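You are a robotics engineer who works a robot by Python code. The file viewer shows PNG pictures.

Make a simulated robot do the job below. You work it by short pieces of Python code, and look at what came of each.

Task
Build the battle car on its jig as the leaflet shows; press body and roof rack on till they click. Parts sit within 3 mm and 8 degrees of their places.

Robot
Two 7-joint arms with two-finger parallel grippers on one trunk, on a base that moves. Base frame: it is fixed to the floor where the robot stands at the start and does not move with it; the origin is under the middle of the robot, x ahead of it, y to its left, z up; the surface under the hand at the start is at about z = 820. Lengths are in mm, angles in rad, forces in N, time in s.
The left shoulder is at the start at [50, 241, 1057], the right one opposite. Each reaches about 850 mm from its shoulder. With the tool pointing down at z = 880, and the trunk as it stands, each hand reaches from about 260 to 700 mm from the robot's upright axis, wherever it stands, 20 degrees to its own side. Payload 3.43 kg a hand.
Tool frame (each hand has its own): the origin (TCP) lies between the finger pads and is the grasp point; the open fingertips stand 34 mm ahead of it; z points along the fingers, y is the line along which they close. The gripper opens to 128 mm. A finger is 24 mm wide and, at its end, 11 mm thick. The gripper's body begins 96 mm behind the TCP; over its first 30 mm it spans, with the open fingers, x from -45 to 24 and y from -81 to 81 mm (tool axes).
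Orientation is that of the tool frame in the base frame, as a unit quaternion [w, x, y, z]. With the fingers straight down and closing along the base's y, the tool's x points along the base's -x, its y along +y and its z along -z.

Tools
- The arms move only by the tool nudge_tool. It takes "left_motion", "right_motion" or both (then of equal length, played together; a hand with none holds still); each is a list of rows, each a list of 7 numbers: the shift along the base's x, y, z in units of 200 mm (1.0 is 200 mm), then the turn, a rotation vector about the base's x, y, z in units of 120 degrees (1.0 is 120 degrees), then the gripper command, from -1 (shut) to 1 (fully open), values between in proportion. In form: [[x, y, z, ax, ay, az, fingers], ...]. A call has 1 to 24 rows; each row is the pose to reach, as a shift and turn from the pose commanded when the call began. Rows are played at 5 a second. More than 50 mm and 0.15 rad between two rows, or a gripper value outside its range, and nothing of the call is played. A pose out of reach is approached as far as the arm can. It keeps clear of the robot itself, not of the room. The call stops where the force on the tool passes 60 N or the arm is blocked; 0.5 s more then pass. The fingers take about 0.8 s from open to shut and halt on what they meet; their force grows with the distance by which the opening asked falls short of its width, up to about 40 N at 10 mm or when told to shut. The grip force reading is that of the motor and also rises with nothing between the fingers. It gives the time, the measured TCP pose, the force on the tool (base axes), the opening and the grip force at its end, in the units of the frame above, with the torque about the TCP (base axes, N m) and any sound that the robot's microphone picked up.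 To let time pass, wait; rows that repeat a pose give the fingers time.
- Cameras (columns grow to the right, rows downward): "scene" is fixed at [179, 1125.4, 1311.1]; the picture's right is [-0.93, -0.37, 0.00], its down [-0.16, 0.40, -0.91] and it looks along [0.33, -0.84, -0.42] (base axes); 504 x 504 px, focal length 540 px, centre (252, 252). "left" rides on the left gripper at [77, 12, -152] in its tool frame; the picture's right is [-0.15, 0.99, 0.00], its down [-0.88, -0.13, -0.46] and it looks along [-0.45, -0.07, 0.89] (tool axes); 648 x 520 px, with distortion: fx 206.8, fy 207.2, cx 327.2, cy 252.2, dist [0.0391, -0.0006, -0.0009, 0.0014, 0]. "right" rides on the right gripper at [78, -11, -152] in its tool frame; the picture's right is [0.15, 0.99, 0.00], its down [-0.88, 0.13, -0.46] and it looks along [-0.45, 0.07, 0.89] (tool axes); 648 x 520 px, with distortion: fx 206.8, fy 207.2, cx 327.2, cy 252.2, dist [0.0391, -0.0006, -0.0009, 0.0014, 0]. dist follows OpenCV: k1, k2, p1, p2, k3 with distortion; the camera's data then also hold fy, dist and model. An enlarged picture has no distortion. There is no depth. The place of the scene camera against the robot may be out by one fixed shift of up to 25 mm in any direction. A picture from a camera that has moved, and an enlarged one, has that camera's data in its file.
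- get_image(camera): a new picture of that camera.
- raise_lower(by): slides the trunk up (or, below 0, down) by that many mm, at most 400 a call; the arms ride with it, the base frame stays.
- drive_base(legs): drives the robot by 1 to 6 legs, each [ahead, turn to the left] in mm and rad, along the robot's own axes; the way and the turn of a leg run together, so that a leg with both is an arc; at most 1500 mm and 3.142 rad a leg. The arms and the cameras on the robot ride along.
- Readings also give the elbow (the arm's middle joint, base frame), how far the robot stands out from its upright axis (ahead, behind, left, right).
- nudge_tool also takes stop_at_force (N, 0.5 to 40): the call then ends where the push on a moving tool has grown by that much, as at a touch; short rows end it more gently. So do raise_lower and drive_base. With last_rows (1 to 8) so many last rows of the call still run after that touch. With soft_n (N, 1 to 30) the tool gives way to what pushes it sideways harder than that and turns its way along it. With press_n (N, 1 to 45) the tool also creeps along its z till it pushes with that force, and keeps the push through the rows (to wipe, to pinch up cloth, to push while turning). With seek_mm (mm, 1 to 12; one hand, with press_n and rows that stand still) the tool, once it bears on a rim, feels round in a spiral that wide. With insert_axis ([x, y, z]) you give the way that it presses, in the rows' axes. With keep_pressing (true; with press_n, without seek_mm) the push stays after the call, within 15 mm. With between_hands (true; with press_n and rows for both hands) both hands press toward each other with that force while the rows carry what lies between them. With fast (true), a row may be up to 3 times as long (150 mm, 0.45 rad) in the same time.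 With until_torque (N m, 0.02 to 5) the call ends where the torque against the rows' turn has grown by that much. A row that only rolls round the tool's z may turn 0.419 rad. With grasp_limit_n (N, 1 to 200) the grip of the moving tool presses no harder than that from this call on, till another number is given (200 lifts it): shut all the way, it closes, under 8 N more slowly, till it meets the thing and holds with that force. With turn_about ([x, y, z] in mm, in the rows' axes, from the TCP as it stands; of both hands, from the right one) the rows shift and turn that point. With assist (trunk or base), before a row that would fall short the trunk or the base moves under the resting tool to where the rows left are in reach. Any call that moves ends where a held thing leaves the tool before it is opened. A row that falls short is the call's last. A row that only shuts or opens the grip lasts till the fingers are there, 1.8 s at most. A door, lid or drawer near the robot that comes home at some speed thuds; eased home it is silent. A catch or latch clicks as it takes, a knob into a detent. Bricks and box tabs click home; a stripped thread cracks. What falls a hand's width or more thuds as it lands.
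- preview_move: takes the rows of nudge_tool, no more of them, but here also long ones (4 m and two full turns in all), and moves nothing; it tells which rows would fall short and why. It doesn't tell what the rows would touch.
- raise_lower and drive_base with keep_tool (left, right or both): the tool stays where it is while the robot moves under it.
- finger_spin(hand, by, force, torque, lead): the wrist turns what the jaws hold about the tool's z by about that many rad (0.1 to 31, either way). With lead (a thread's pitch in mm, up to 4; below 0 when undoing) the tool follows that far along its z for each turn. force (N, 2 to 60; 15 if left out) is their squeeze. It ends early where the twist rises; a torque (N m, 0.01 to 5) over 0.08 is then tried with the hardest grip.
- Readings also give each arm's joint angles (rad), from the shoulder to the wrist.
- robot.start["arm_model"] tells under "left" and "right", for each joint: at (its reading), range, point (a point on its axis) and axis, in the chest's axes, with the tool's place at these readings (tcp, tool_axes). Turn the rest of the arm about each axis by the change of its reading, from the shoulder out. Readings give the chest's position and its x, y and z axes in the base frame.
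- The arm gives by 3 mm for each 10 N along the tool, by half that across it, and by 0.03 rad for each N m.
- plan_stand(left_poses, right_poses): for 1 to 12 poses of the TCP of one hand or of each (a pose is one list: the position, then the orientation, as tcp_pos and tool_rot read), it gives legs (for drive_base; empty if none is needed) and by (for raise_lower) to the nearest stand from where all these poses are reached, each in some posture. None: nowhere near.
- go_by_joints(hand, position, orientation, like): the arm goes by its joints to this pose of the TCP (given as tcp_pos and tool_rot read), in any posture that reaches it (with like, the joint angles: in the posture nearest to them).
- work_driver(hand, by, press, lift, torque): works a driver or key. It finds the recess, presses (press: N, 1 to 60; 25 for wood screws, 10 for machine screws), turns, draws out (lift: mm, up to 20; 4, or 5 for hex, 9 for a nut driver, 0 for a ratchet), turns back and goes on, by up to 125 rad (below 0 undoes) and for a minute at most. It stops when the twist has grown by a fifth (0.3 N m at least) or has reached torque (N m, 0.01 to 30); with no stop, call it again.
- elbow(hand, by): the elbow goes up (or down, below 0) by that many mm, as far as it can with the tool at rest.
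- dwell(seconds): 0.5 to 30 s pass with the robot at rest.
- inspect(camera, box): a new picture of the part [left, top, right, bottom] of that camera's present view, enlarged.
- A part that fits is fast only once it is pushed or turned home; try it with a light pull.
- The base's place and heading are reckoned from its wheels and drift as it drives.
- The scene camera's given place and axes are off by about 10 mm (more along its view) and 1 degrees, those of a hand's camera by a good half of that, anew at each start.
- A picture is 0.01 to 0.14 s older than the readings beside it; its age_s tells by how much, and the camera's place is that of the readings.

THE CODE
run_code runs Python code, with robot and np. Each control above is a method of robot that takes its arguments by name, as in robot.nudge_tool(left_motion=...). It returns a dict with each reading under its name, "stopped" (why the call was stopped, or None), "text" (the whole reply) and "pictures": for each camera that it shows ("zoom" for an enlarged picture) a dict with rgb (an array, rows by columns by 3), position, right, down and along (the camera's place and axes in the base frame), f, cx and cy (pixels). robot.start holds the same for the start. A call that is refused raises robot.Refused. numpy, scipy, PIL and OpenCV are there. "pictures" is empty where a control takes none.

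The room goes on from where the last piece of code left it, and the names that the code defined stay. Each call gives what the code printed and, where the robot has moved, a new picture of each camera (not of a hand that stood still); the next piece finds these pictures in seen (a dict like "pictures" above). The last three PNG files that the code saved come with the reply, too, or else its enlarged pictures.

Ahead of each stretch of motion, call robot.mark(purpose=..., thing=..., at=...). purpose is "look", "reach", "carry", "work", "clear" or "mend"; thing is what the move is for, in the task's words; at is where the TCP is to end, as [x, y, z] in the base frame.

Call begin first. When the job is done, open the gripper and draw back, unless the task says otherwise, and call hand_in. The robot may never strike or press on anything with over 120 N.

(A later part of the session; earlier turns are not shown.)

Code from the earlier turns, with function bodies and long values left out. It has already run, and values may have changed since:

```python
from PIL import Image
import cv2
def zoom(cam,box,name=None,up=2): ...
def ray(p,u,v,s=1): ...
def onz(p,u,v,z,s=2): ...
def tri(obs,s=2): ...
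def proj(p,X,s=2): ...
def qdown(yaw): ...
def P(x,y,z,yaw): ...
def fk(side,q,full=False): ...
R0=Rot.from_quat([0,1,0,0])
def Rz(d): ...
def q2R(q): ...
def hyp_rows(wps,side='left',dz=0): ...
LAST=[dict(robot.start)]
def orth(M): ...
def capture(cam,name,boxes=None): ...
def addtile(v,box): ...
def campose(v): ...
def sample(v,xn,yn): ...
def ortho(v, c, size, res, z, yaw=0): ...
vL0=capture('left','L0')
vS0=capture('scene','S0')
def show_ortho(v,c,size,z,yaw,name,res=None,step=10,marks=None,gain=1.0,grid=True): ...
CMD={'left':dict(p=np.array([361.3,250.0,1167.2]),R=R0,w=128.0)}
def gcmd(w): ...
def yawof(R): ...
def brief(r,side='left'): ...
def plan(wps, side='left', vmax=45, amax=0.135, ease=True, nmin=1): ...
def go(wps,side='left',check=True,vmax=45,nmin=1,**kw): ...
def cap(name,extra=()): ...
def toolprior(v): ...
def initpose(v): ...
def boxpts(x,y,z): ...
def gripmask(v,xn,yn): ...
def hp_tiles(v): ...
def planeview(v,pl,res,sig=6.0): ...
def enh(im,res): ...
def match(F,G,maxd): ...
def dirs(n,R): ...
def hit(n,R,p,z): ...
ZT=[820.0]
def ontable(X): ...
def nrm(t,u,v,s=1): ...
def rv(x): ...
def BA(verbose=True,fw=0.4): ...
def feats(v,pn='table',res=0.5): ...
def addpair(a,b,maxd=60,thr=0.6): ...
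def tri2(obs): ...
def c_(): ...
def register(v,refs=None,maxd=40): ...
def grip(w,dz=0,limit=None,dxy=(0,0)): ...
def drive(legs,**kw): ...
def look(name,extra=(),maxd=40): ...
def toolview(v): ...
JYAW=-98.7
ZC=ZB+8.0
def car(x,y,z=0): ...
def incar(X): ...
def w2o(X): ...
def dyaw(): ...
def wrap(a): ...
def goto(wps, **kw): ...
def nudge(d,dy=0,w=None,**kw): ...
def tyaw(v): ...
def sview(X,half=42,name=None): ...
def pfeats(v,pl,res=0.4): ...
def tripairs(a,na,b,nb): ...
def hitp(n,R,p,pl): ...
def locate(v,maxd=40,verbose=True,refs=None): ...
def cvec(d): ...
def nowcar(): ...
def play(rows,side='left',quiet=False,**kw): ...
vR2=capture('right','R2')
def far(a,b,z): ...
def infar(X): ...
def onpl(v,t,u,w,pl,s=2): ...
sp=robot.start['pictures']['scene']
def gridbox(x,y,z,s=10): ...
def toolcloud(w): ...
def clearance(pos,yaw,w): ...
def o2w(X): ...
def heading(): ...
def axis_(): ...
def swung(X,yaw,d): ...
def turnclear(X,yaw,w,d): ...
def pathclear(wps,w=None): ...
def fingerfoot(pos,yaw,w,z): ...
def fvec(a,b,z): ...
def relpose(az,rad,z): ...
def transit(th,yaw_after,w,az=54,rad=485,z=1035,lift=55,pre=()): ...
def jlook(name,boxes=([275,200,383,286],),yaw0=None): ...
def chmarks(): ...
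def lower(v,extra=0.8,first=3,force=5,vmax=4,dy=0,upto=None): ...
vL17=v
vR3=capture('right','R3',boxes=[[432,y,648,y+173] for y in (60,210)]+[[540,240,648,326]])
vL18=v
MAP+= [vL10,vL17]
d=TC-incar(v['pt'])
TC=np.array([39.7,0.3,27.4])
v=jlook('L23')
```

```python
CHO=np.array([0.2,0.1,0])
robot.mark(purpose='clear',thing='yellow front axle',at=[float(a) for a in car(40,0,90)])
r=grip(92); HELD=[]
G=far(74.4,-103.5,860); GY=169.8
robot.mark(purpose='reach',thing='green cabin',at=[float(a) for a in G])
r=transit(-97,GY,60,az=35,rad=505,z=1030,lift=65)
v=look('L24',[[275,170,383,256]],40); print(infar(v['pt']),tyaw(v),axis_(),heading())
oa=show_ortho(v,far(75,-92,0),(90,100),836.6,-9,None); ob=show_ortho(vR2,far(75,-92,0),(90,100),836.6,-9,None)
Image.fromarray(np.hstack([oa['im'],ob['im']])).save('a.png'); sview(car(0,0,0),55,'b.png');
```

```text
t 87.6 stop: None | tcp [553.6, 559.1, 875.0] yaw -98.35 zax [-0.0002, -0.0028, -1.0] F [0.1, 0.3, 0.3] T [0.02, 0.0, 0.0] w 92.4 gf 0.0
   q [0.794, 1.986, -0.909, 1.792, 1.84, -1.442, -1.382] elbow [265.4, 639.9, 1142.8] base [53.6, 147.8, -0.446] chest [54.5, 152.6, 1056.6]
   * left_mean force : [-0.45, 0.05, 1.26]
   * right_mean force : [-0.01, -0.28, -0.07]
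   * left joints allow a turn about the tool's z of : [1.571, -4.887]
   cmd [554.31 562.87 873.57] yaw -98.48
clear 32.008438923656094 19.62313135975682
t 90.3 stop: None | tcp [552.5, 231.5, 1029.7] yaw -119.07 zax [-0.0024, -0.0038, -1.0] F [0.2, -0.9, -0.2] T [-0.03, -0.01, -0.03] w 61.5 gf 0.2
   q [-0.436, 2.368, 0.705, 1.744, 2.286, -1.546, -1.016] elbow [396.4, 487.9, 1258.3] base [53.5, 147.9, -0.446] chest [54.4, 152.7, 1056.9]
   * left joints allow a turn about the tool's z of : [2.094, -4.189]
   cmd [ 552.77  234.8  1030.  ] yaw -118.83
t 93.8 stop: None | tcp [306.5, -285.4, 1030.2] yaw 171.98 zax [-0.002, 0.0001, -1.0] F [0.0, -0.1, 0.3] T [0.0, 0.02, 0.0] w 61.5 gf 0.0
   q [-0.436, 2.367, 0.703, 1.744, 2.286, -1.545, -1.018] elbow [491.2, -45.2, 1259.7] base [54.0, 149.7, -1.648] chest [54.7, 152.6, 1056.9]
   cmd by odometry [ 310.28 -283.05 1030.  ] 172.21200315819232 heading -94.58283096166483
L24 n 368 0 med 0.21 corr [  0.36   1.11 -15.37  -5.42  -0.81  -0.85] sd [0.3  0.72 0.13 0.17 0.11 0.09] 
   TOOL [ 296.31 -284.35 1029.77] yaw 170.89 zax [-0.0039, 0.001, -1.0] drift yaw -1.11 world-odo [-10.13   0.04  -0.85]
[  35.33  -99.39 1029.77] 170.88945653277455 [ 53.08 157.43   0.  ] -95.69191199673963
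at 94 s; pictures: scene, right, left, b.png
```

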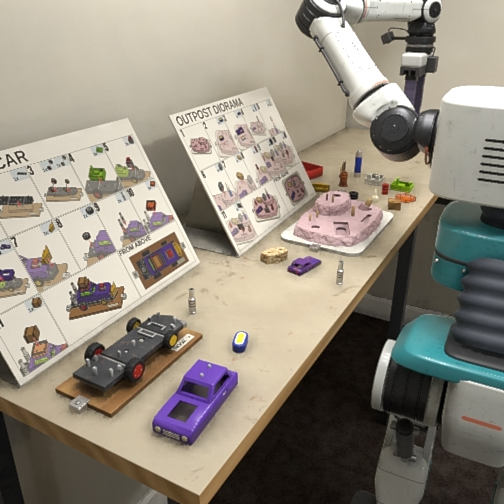

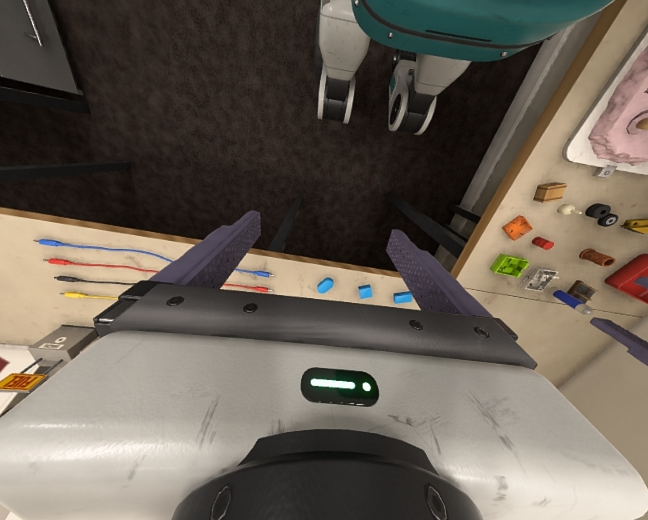

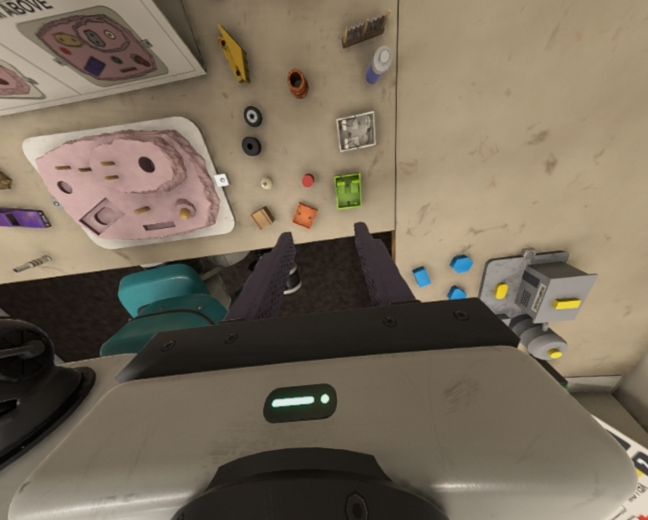

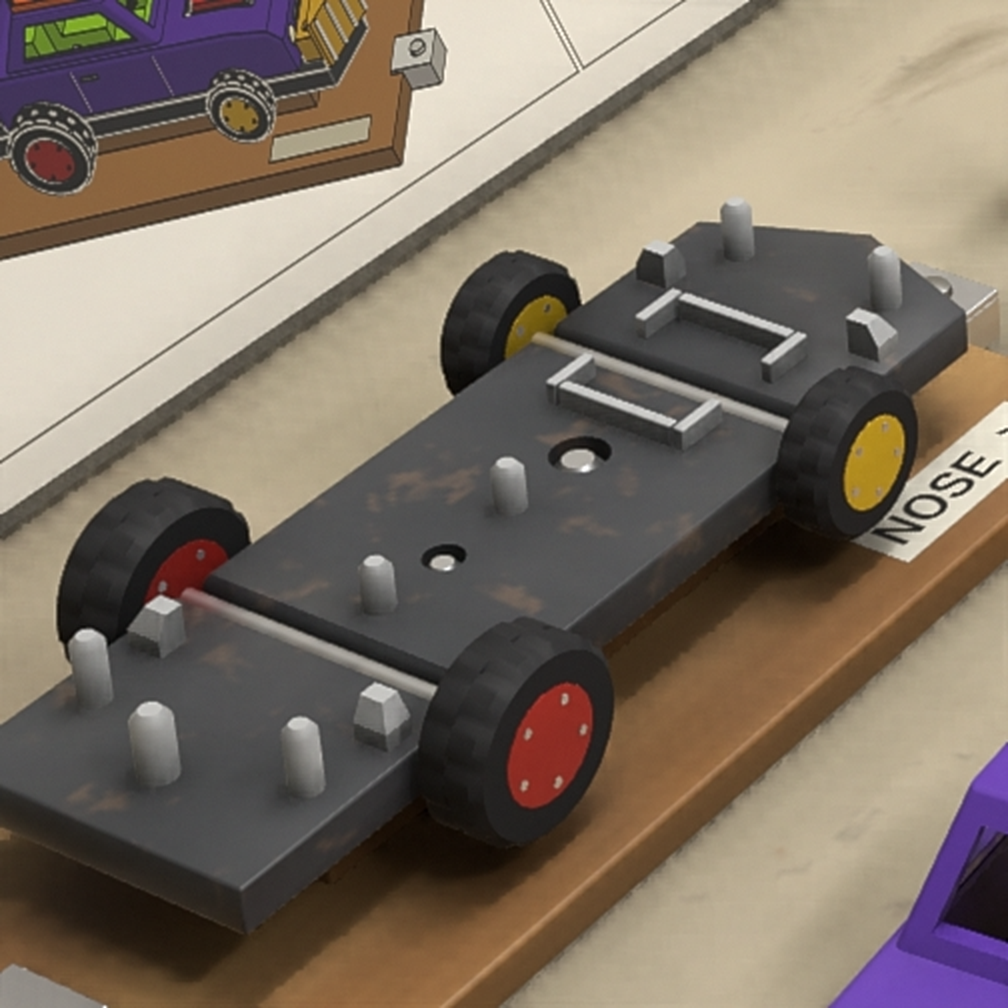

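```python
vL24=v; MAP.append(vL24)
def resync(k=0.7): CMD['left']['p']=c_()*(1-k)+k*np.array(LAST[0]['left_tcp_pos'])
resync()
oa=show_ortho(v,far(75,-92,0),(70,80),836.6,-9,'a.png',res=0.08); ob=show_ortho(vR2,far(75,-92,0),(70,80),836.6,-9,'b.png',res=0.08)
```

```text
at 94 s; pictures: a.png, b.png
```

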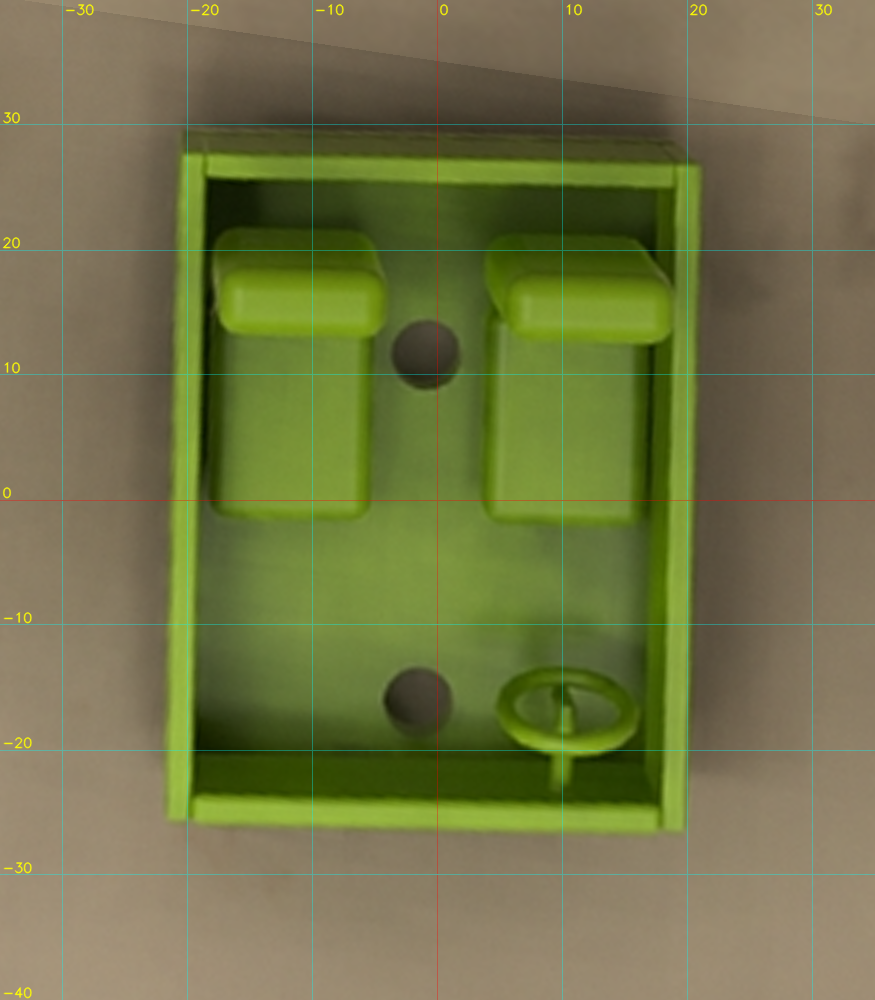

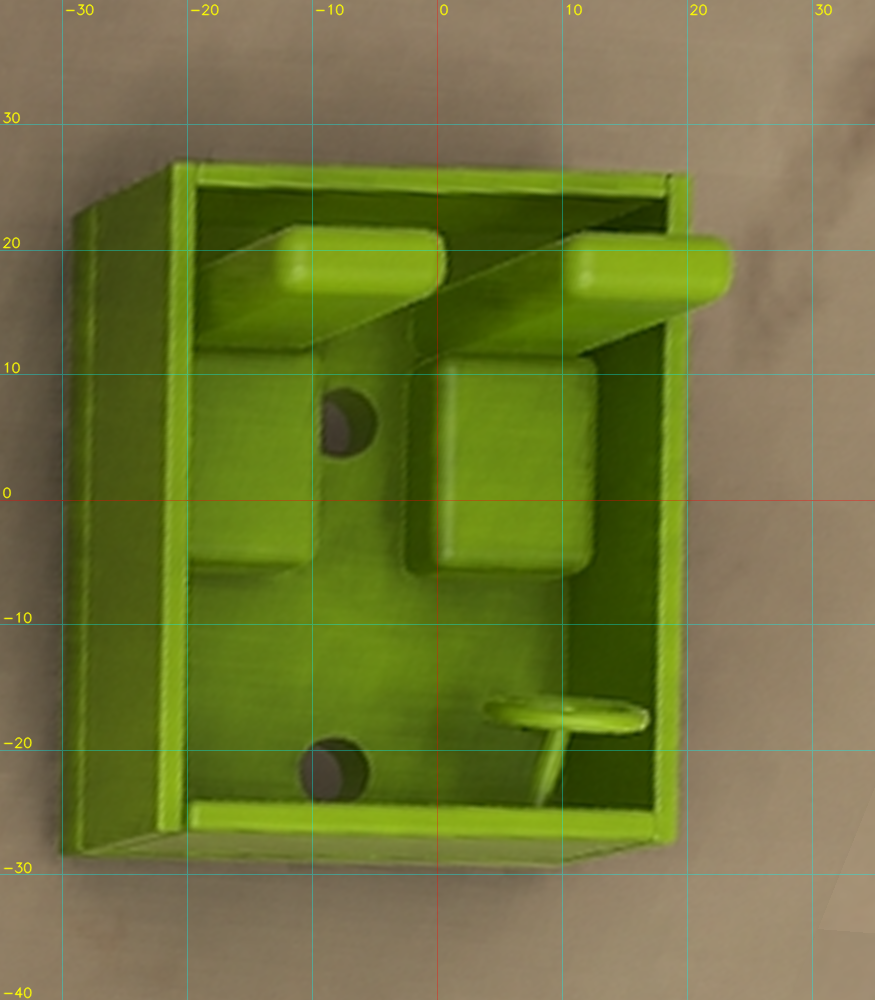

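```python
CAB={}
for nm,pa,pb in (('hF',(418,702),(335,772)),('hR',(425,355),(343,424)),('c1',(182,154),(173,162)),('c2',(701,165),(691,176)),('c3',(686,830),(676,843)),('c4',(167,821),(159,830))):
    X,e=tri2([(oa,*pa),(ob,*pb)]); CAB[nm]=X; print(nm,infar(X),round(e,2))
G=CAB['hF']+(CAB['hR']-CAB['hF'])*8/29; G[2]=860; print(infar(G))
r=goto([(G+[0,0,70],GY,58),(G+[0,0,28],GY,58),(G,GY,58)],vmax=40)
print(infar(o2w(r['left_tcp_pos'])))
assert np.linalg.norm(o2w(r['left_tcp_pos'])-G)<3.5
r=grip(0,0,15)
v=look('L25',[[275,200,383,286]],8); print(infar(v['pt']),tyaw(v))
o=show_ortho(toolview(v),(0,0),(70,90),822.3-v['pt'][2],0,'a.png',res=0.08,gain=1.3)
```

```text
hF [  74.41 -111.71  823.39] 0.13
hR [ 75.01 -82.92 823.45] 0.17
c1 [ 54.64 -64.58 835.17] 0.04
c2 [ 96.41 -65.56 834.81] 0.1
c3 [  95.26 -119.11  834.67] 0.15
c4 [  53.46 -118.19  835.21] 0.08
[  74.58 -103.77  860.  ]
t 95.5 stop: None | tcp [294.6, -323.2, 860.1] yaw 170.48 zax [-0.0038, 0.0023, -1.0] F [0.5, 0.7, -0.1] T [-0.01, -0.01, 0.01] w 58.6 gf 0.1
   q [-0.819, 2.375, 0.667, 1.812, 2.039, -1.169, -0.951] elbow [481.5, -114.9, 1205.7] base [54.0, 149.7, -1.648] chest [54.1, 151.8, 1058.4]
   * left joints allow a turn about the tool's z of : [2.094, -4.014]
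   cmd [ 296.71 -322.66  860.  ] yaw 170.91
[  75.4  -105.78  860.1 ]
t 97.6 stop: None | tcp [294.6, -323.1, 859.8] yaw 170.48 zax [-0.004, 0.0003, -1.0] F [0.2, 0.6, 0.0] T [0.02, -0.02, 0.01] w 41.3 gf 11.9
   q [-0.817, 2.375, 0.667, 1.813, 2.037, -1.168, -0.949] elbow [480.0, -113.9, 1206.4] base [54.0, 149.7, -1.648] chest [54.1, 151.8, 1058.4]
   * left_mean force : [-0.02, 0.04, 0.14]
   * right_mean force : [-0.05, -0.06, -0.03]
   * left joints allow a turn about the tool's z of : [2.094, -4.014]
   cmd [ 296.71 -322.66  860.  ] yaw 170.91
L25 n 288 0 med 0.18 corr [ 0.39 -0.64  0.53 -0.57  1.35  0.69] sd [0.89 0.83 0.41 0.09 0.09 0.11] 
   TOOL [ 283.39 -321.43  861.25] yaw 169.47 zax [-0.0034, 0.001, -1.0] drift yaw -1.08 world-odo [-11.44   1.61   0.69]
[  73.98 -106.35  861.25] 169.47180364350487
at 98 s; pictures: scene, left, a.png
```

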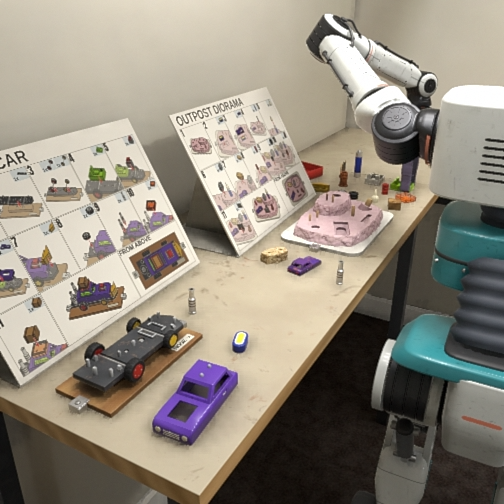

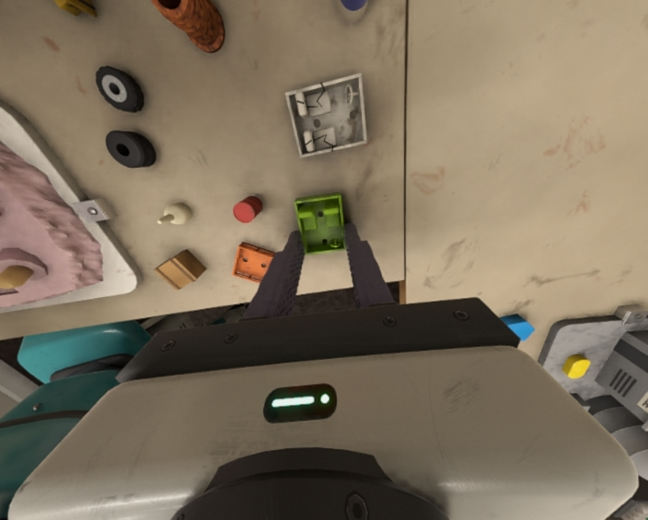

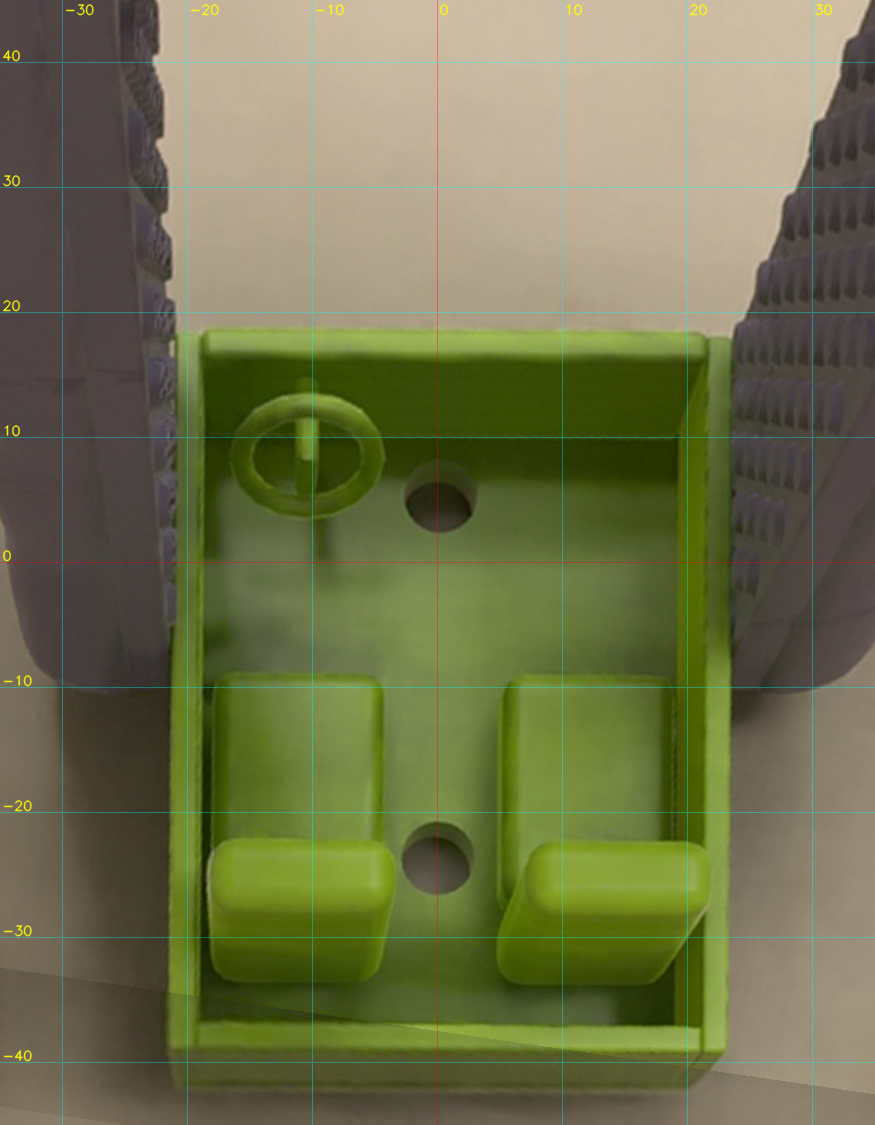

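```python
HELD=[boxpts((-16,45),(-24,24),(8,44))]
TC=np.array([-5.15,0.25,41.95]); TY=JYAW+0.45
robot.mark(purpose='carry',thing='green cabin',at=[float(a) for a in car(*TC)])
r=transit(-25,TY,0,az=52,rad=495,z=1005)
v=look('L26',[[275,200,383,286]],40); print(incar(v['pt']),tyaw(v)-JYAW,axis_(),heading()); resync()
r=goto([(car(*(TC+[0,0,60])),TY,0),(car(*(TC+[0,0,14])),TY,0)])
v=jlook('L27',yaw0=TY)
o=show_ortho(toolview(v),(0,0),(70,90),-37.95,0,'a.png',res=0.1,gain=1.3)
o=show_ortho(v,car(-10,0),(110,170),ZC,JYAW,'b.png',marks=chmarks(),gain=1.3)
```

```text
clear 122.88205236181362 33.419008672042914
t 99.7 stop: None | tcp [418.0, -183.5, 1006.2] yaw -168.18 zax [-0.0022, 0.0018, -1.0] F [-0.5, -0.4, -0.5] T [0.01, 0.01, 0.0] w 41.3 gf 11.9
   q [0.031, 1.801, 0.48, 2.063, 2.039, -1.887, -0.66] elbow [587.4, 45.7, 1138.0] base [53.9, 149.7, -1.648] chest [54.0, 151.8, 1058.4]
   * left joints allow a turn about the tool's z of : [2.269, -4.189]
   cmd [ 418.5  -183.22 1005.  ] yaw -167.84
t 103.2 stop: None | tcp [500.7, 367.1, 1005.3] yaw -99.66 zax [-0.0046, -0.0039, -1.0] F [0.6, -0.9, -0.5] T [-0.01, -0.02, 0.03] w 41.3 gf 12.1
   q [0.026, 1.808, 0.478, 2.054, 2.044, -1.885, -0.665] elbow [352.2, 607.0, 1141.4] base [53.5, 146.2, -0.46] chest [54.1, 151.7, 1058.4]
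   cmd by odometry [ 500.01  366.79 1005.  ] -99.50699053747887 heading -26.262701585101322
L26 n 321 671 med 0.13 corr [ 1.19 -0.64 27.51 -5.73  9.2  -0.47] sd [0.49 0.65 0.21 0.14 0.1  0.07] 
   TOOL [ 496.52  373.84 1005.68] yaw -99.14 zax [-0.0057, -0.0022, -1.0] drift yaw 0.50 world-odo [-4.21  6.81 -0.47]
[231.66 -25.86 156.68] -0.4434552811079584 [ 51.77 154.64   0.  ] -25.76480491733943
t 106.0 stop: None | tcp [567.0, 597.2, 905.3] yaw -98.76 zax [-0.0056, 0.0004, -1.0] F [0.4, -0.5, 0.7] T [-0.02, 0.0, -0.01] w 41.3 gf 11.2
   q [0.792, 1.983, -0.859, 1.62, 1.857, -1.543, -1.527] elbow [272.0, 637.8, 1144.8] base [53.5, 146.2, -0.458] chest [53.9, 152.7, 1058.3]
   * left joints allow a turn about the tool's z of : [1.396, -5.061]
   cmd [564.36 596.62 904.95] yaw -98.75
L27 n 62 392 med 0.08 corr [-0.18 -0.48  0.2   0.21 -1.87  0.15] sd [0.95 0.69 0.47 0.11 0.08 0.09] 
   TOOL [560.73 603.27 906.15] yaw -98.24 zax [-0.0066, -0.0007, -1.0] drift yaw 0.51 world-odo [-6.01  5.5   0.15]
IN CAR [-4.84  2.91 57.15] dyaw 0.01 to go [ -0.31  -2.66 -15.2 ]
at 106 s; pictures: scene, right, left, a.png, b.png
```

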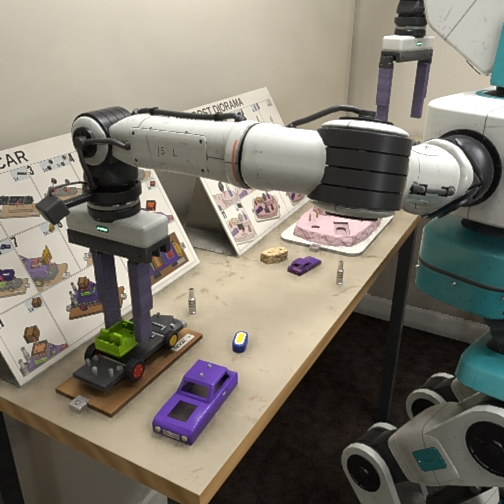

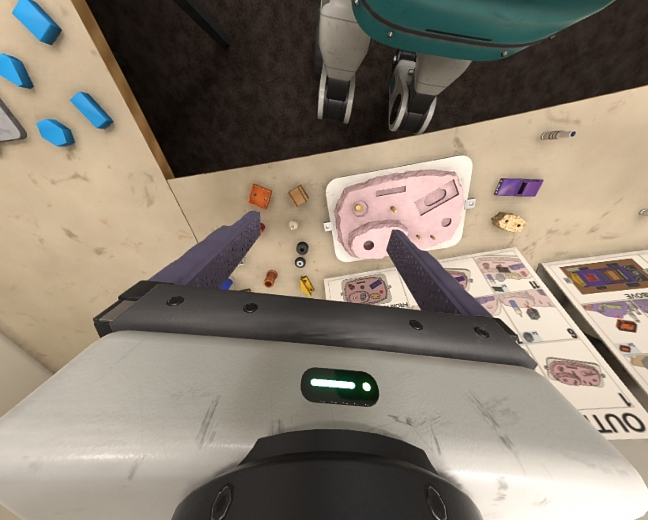

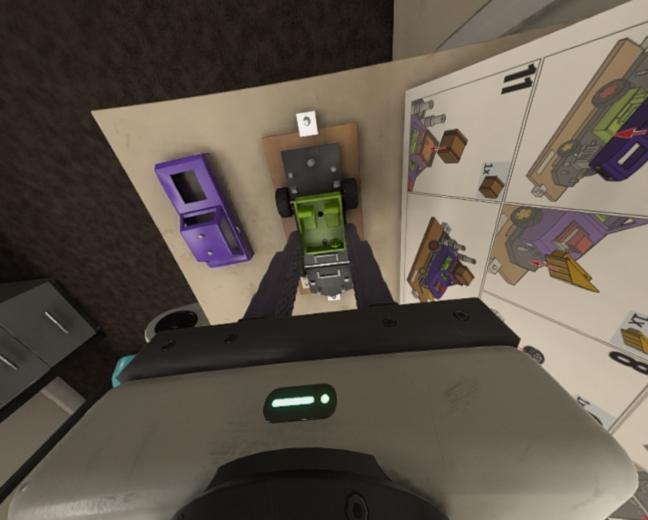

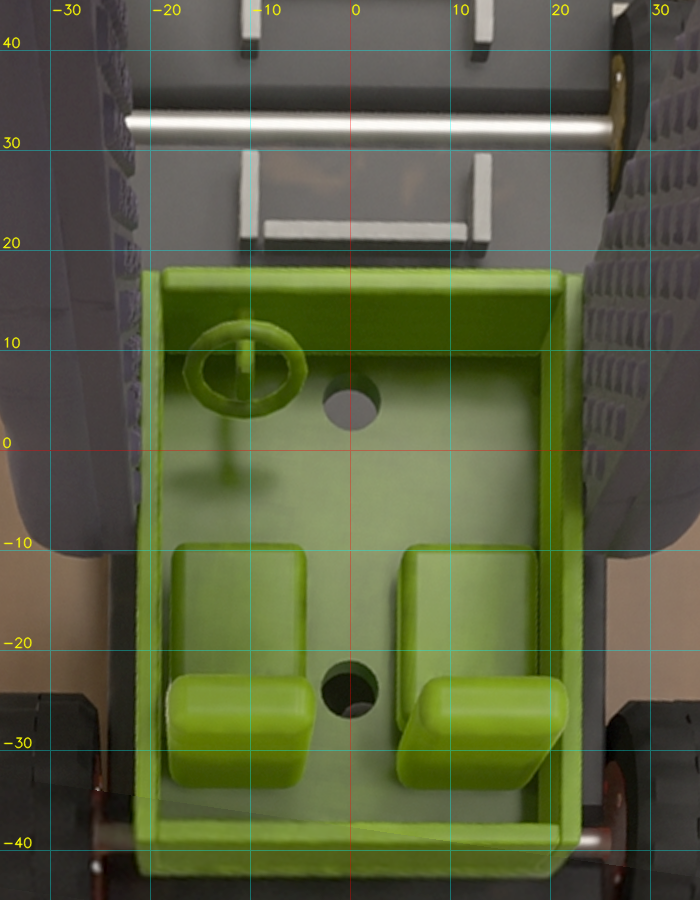

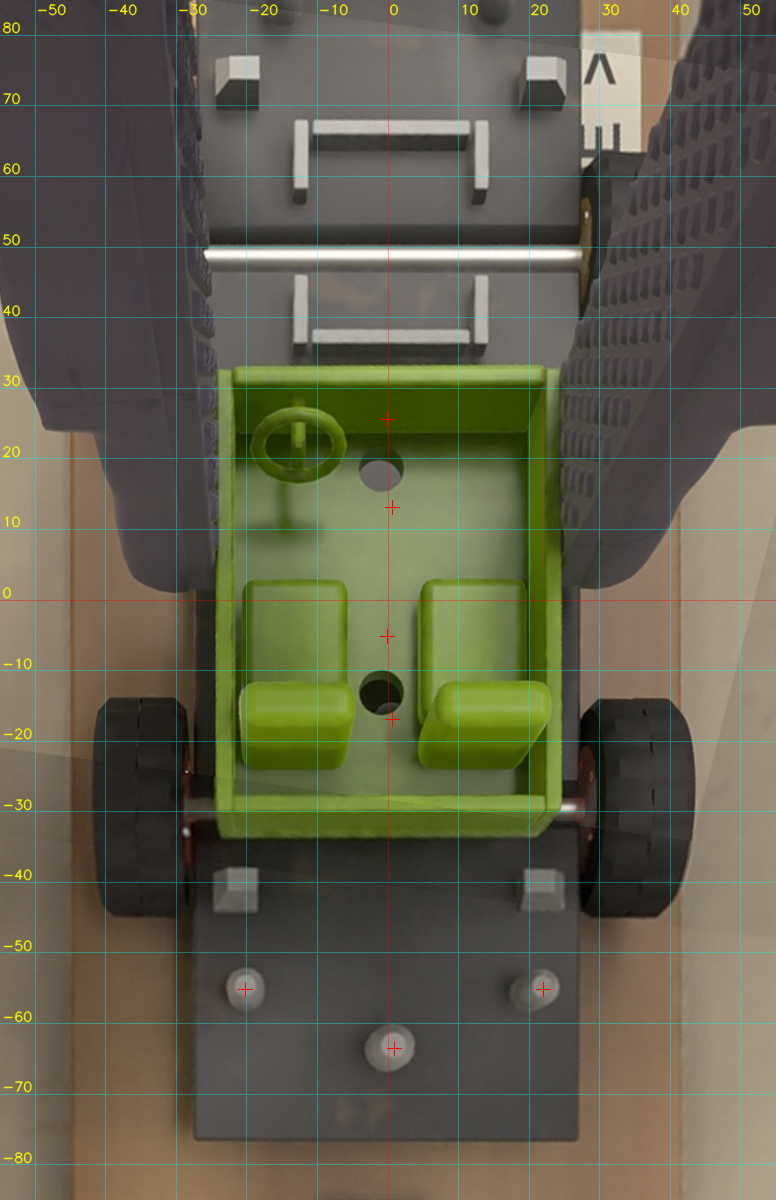

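```python
FT=R0.as_matrix()
def partpos(v,PT): return incar(v['pt']+v['Rt']@(FT@np.array(PT,float)))
def togo(v): d=np.array(TG)-partpos(v,PT); print('PART',partpos(v,PT),'to go',d,'dyaw %.2f'%wrap(TY-tyaw(v))); return d
def jlook(name,boxes=([275,200,383,286],),**k):
    v=look(name,list(boxes),8); togo(v); return v
def step(v,above,gain=0.85):
    d=togo(v); dy=wrap(TY-tyaw(v)); dy=dy if abs(dy)>0.25 else 0
    return go([(c_()+cvec([d[0]*gain,d[1]*gain,d[2]+above]),dy,CMD['left']['w'])],vmax=6,check=False)
def lower(v,extra=0.8,first=1.5,force=6,vmax=4,gain=0.85):
    d=togo(v); p=c_(); w=CMD['left']['w']
    return go([(p+cvec([d[0]*gain,d[1]*gain,-first]),0,w),(p+cvec([d[0]*gain,d[1]*gain,d[2]-extra]),0,w)],vmax=vmax,stop_at_force=force,check=False)
PT=(-9.55,-0.05,-41.95); TG=(-14.6,0.1,0)
r=step(v,10.5); v=jlook('L28'); d=togo(v)
if np.hypot(*d[:2])<1.3:
    r=lower(v); v=jlook('L29')
o=show_ortho(v,car(-15,0),(90,100),ZC+4,JYAW,'a.png',res=0.1,marks=chmarks(),gain=1.3); sview(car(-15,0,5),42,'b.png');
```

```text
PART [-14.32   2.52  15.19] to go [ -0.28  -2.42 -15.19] dyaw -0.01
t 107.5 stop: None | tcp [564.4, 596.8, 901.8] yaw -98.76 zax [-0.0072, -0.0009, -1.0] F [0.4, 0.7, 0.0] T [-0.01, 0.0, 0.01] w 41.3 gf 12.0
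   q [0.801, 1.997, -0.887, 1.637, 1.862, -1.522, -1.531] elbow [268.5, 640.0, 1147.0] base [53.5, 146.2, -0.458] chest [53.9, 152.7, 1058.3]
   * left joints allow a turn about the tool's z of : [1.396, -5.061]
   cmd [562.37 597.19 900.26] yaw -98.75
L28 n 72 403 med 0.08 corr [ 0.07 -1.34 -0.23 -0.32  0.41 -0.4 ] sd [0.96 0.68 0.46 0.11 0.07 0.09] 
   TOOL [557.15 603.69 901.04] yaw -98.28 zax [-0.0064, -0.0012, -1.0] drift yaw 0.50 world-odo [-6.34  5.88 -0.4 ]
PART [-14.17  -1.07  10.07] to go [ -0.43   1.17 -10.07] dyaw 0.03
PART [-14.17  -1.07  10.07] to go [ -0.43   1.17 -10.07] dyaw 0.03
PART [-14.17  -1.07  10.07] to go [ -0.43   1.17 -10.07] dyaw 0.03
t 108.9 stop: None | tcp [566.1, 597.4, 890.2] yaw -98.76 zax [-0.0074, -0.0037, -1.0] F [0.5, 1.4, 3.0] T [-0.01, -0.03, -0.02] w 41.3 gf 12.1
   q [0.801, 1.99, -0.913, 1.641, 1.857, -1.492, -1.527] elbow [268.4, 639.1, 1144.7] base [53.5, 146.2, -0.458] chest [53.8, 152.6, 1058.3]
   * left joints allow a turn about the tool's z of : [1.396, -5.061]
   cmd [563.41 597.39 889.4 ] yaw -98.75
L29 n 77 346 med 0.10 corr [ 0.24 -1.79 -0.16  0.15 -0.11  0.76] sd [0.93 0.66 0.44 0.1  0.07 0.08] 
   TOOL [558.61 603.36 891.41] yaw -98.24 zax [-0.0042, -0.002, -1.0] drift yaw 0.49 world-odo [-6.18  5.78  0.76]
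PART [-14.05   0.52   0.44] to go [-0.55 -0.42 -0.44] dyaw -0.01
at 109 s; pictures: scene, left, a.png, b.png
```

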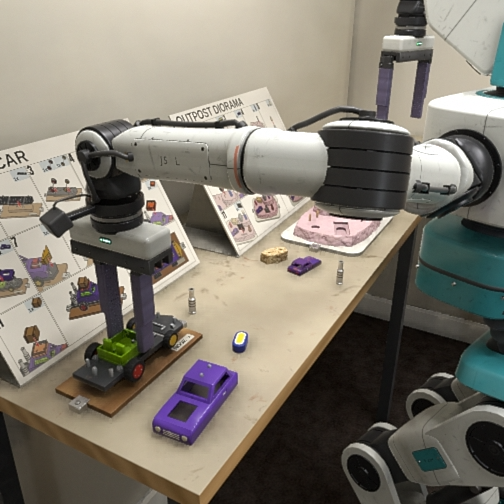

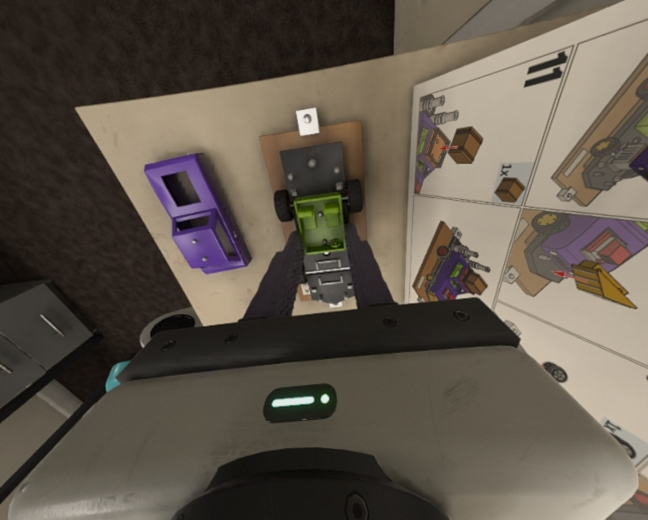

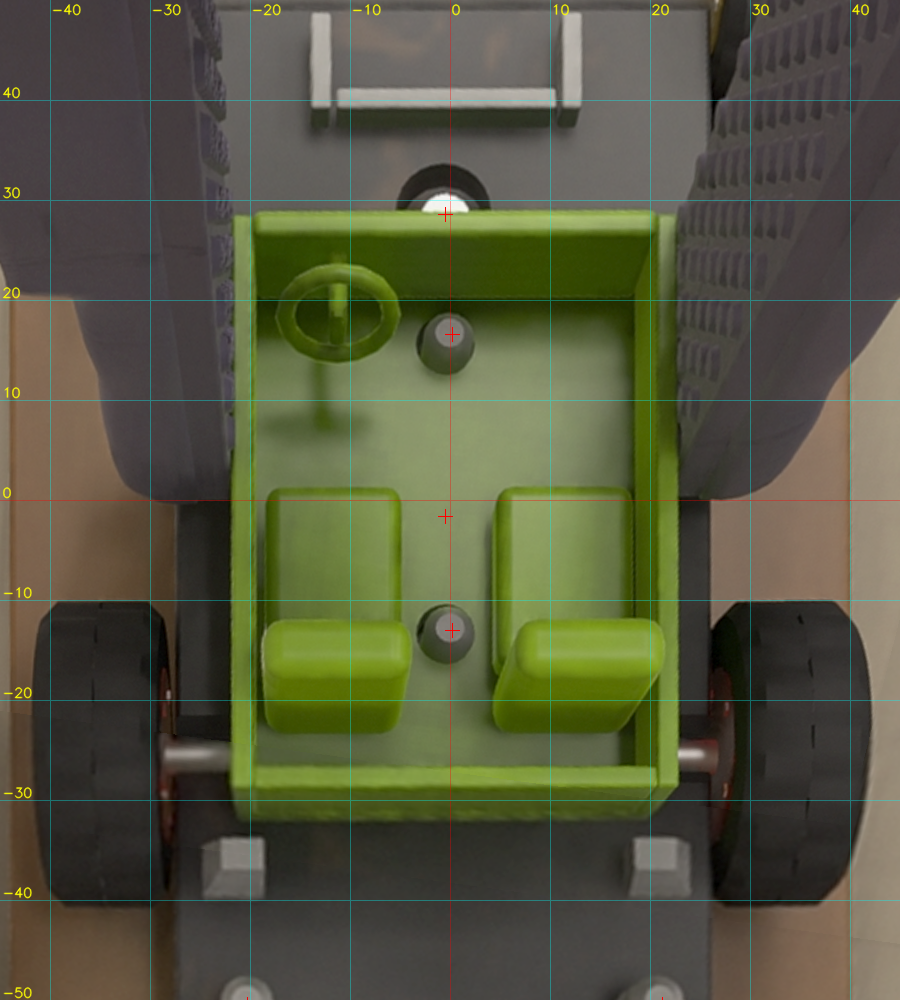

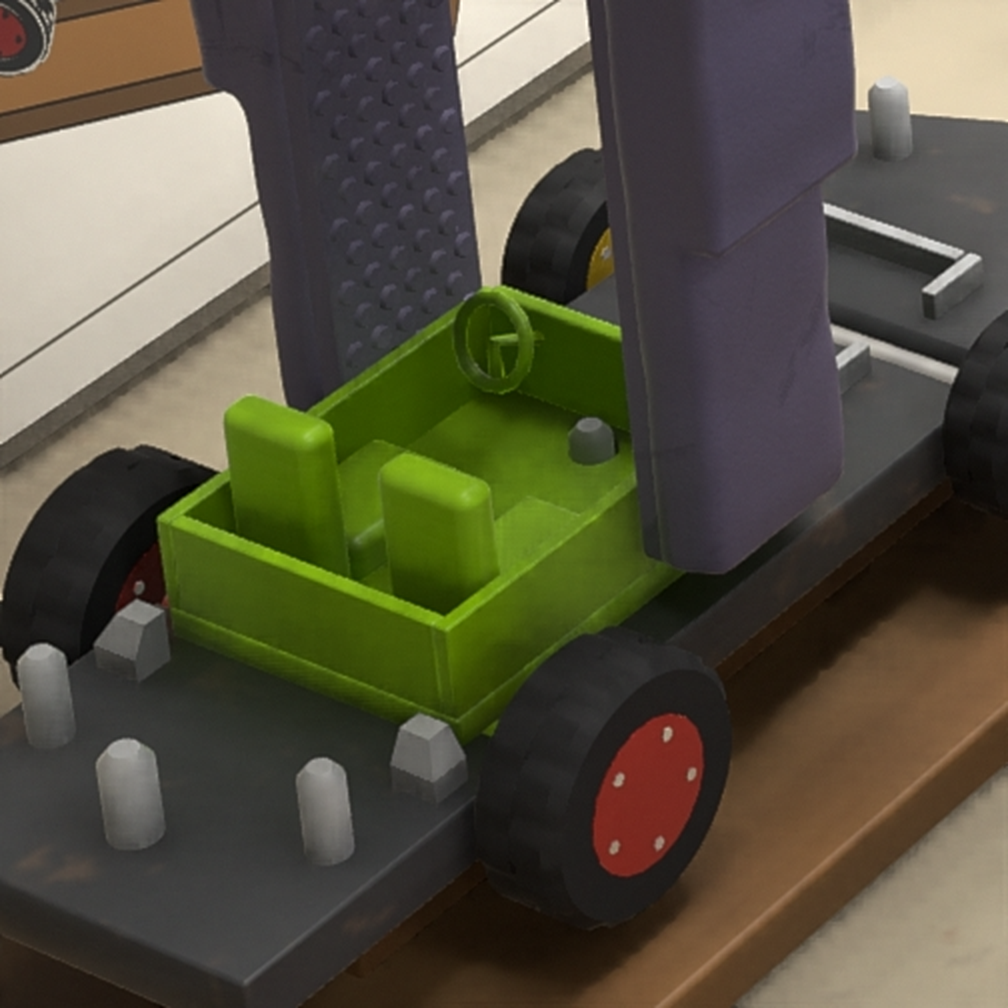

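```python
oa=show_ortho(vL17,far(-40,255,0),(140,150),841,-9,'a.png',res=0.15,gain=1.4)
ob=show_ortho(vL18,far(-40,255,0),(140,150),841,-9,'b.png',res=0.15,gain=1.4)
oc=show_ortho(vR3,far(-40,255,0),(140,150),841,-9,'c.png',res=0.15,gain=1.4)
```

```text
at 109 s; pictures: a.png, b.png, c.png
```

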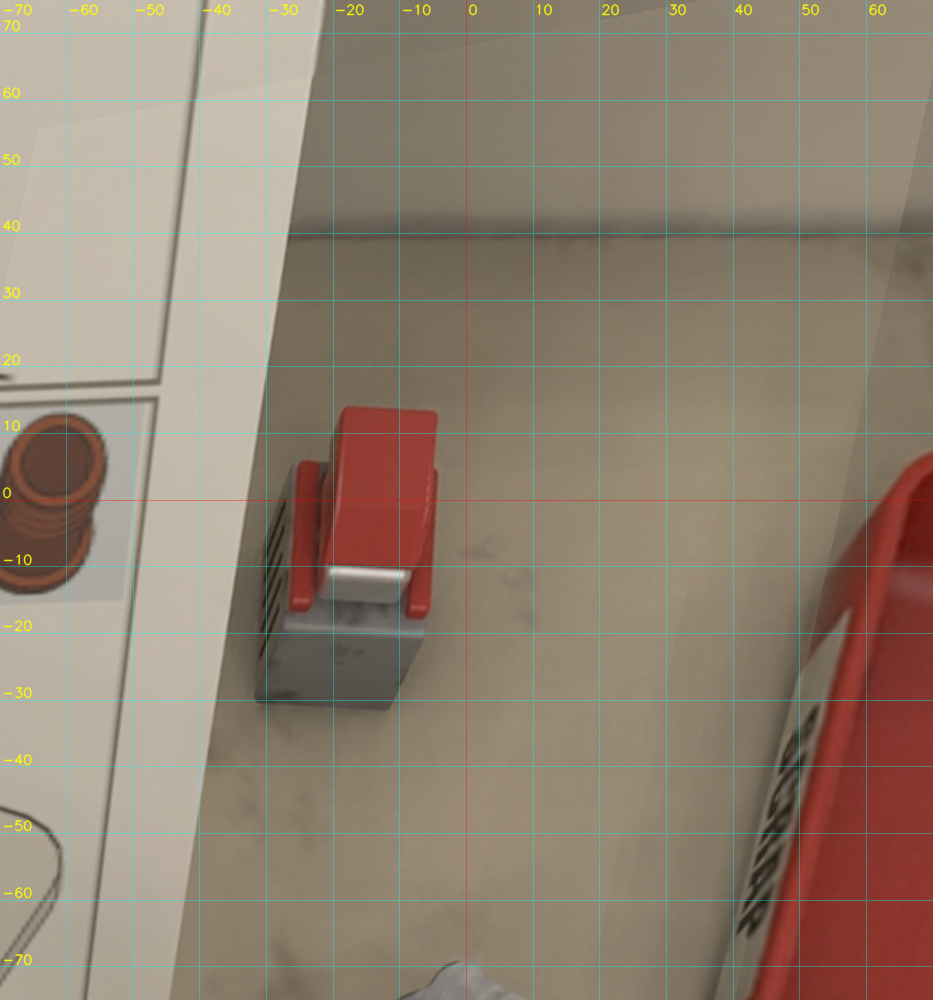

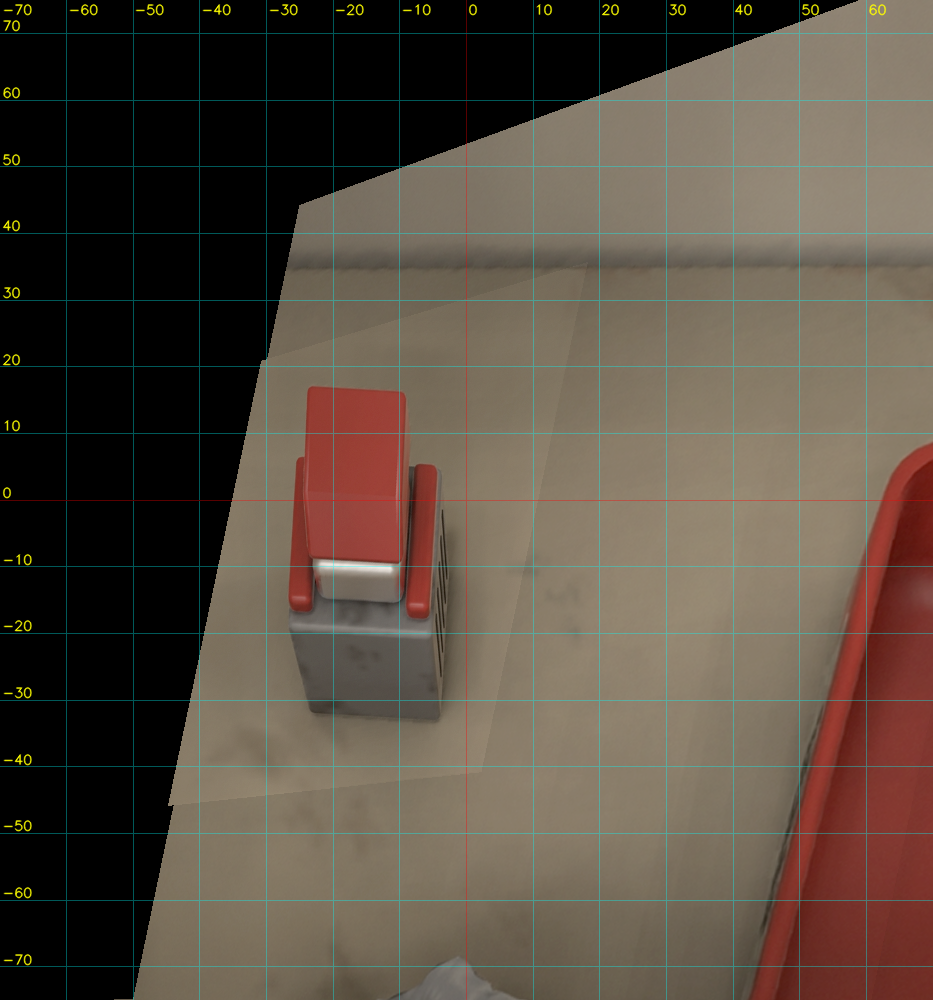

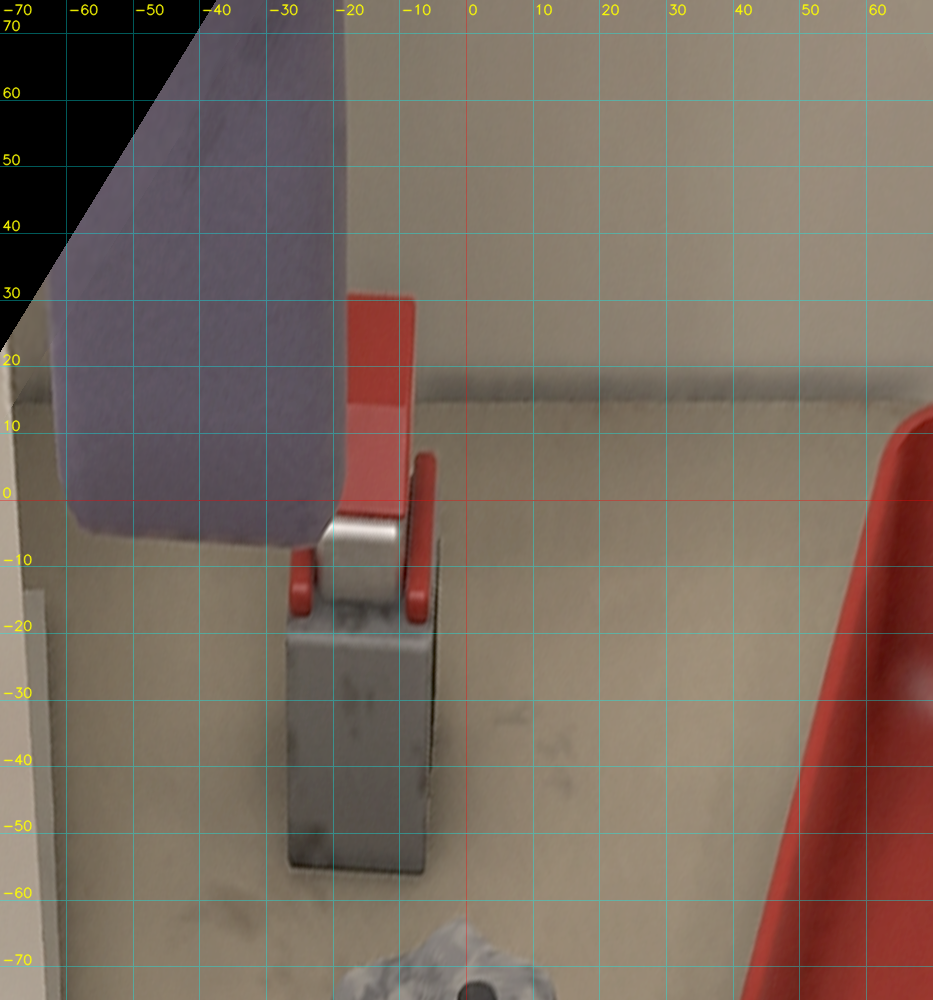

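```python
EN={}
for nm,obs in dict(bl=[(oa,255,702),(ob,310,713),(oc,287,868)],br=[(oa,389,708),(ob,439,720),(oc,424,874)],tl=[(oa,283,626),(ob,290,626),(oc,287,634)],tr=[(oa,425,632),(ob,434,633),(oc,432,640)],
   scR=[(oa,437,412),(ob,406,393),(oc,415,296)],scL=[(oa,343,406),(ob,307,387)],vcR=[(oa,418,610),(ob,418,608),(oc,417,597)],vcRf=[(ob,426,464),(oc,426,452)],vcLf=[(oa,309,461),(ob,306,458)],rock=[(oa,460,962),(ob,459,957),(oc,462,922)]).items():
    X,e=tri2(obs); EN[nm]=X; print(nm,infar(X),round(e,2))
def ongr(o,u,w,z=None):
    n,_=o['tonorm'](u,w); return hit(n[None],o['v']['R'],o['v']['p'],ZT[0] if z is None else z)[0]
print('table back',infar(ongr(oa,500,237)),infar(ongr(ob,500,268)),infar(ongr(oc,500,402)),'stand corner',infar(ongr(oc,44,590,821)))
print('bl br ground',infar(ongr(oa,255,702)),infar(ongr(oa,389,708)),infar(ongr(ob,310,713)),infar(ongr(ob,439,720)))
vL29=v
s=capture('scene','S',boxes=[[20,100,220,300]]); initpose(s)
def overlay(s,marks,name,up=2,ti=0):
    t=s['tiles'][ti]; im=np.array(Image.fromarray(t['rgb']).resize((t['rgb'].shape[1]*up,t['rgb'].shape[0]*up),Image.LANCZOS))
    for pts,col in marks:
        C=(np.atleast_2d(pts)-s['p'])@s['R']; px=(C[:,:2]/C[:,2:]*t['f']+[t['cx'],t['cy']])*up-0.5
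        if len(px)==1: cv2.drawMarker(im,tuple(int(round(a)) for a in px[0]),col,cv2.MARKER_CROSS,12,1)
        else: cv2.polylines(im,[np.round(px*16).astype(np.int32)],False,col,1,cv2.LINE_AA,4)
    Image.fromarray(im).save(name)
def wire(x,y,z,R,p,col):
    out=[]
    for zz in z: out.append((np.array([[x[0],y[0],zz],[x[1],y[0],zz],[x[1],y[1],zz],[x[0],y[1],zz],[x[0],y[0],zz]])@R.T+p,col))
    for a in x:
        for b in y: out.append((np.array([[a,b,z[0]],[a,b,z[1]]])@R.T+p,col))
    return out
mk=wire((-45,24),(-81,81),(-126,-96),v['Rt'],v['pt'],(255,0,0))
for zz in (-150,-181,-236,-280): mk.append((np.array([[45*np.cos(t),45*np.sin(t),zz] for t in np.linspace(0,6.283,40)])@v['Rt'].T+v['pt'],(0,255,0)))
mk.append((v['p'],(255,255,0)))
overlay(s,mk,'a.png')
s0=dict(vS0,tiles=[dict(rgb=sp['rgb'][0:130,295:425],f=sp['f'],cx=252-295,cy=252)])
mk=wire((-45,24),(-81,81),(-126,-96),vL0['Rt'],vL0['pt'],(255,0,0)); overlay(s0,mk,'b.png',7)
```

```text
bl [-67.02 236.81 819.27] 0.21
br [-45.52 235.8  819.23] 0.16
tl [-66.88 237.   839.61] 0.27
tr [-45.2  236.19 839.44] 0.48
scR [-48.07 259.01 854.59] 0.27
scL [-61.74 260.12 854.15] 0.08
vcR [-47.34 237.79 842.28] 0.24
vcRf [-45.97 258.96 842.68] 0.09
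vcLf [-63.81 260.04 842.29] 0.1
rock [-41.21 184.43 844.84] 0.91
table back [-27.97 310.75 819.32] [-35.23 310.9  819.32] [-33.52 310.5  819.32] stand corner [-105.51  277.69  821.  ]
bl br ground [-66.96 236.75 819.32] [-45.64 235.8  819.32] [-66.87 236.79 819.32] [-45.39 235.63 819.32]
at 109 s; pictures: a.png, b.png
```

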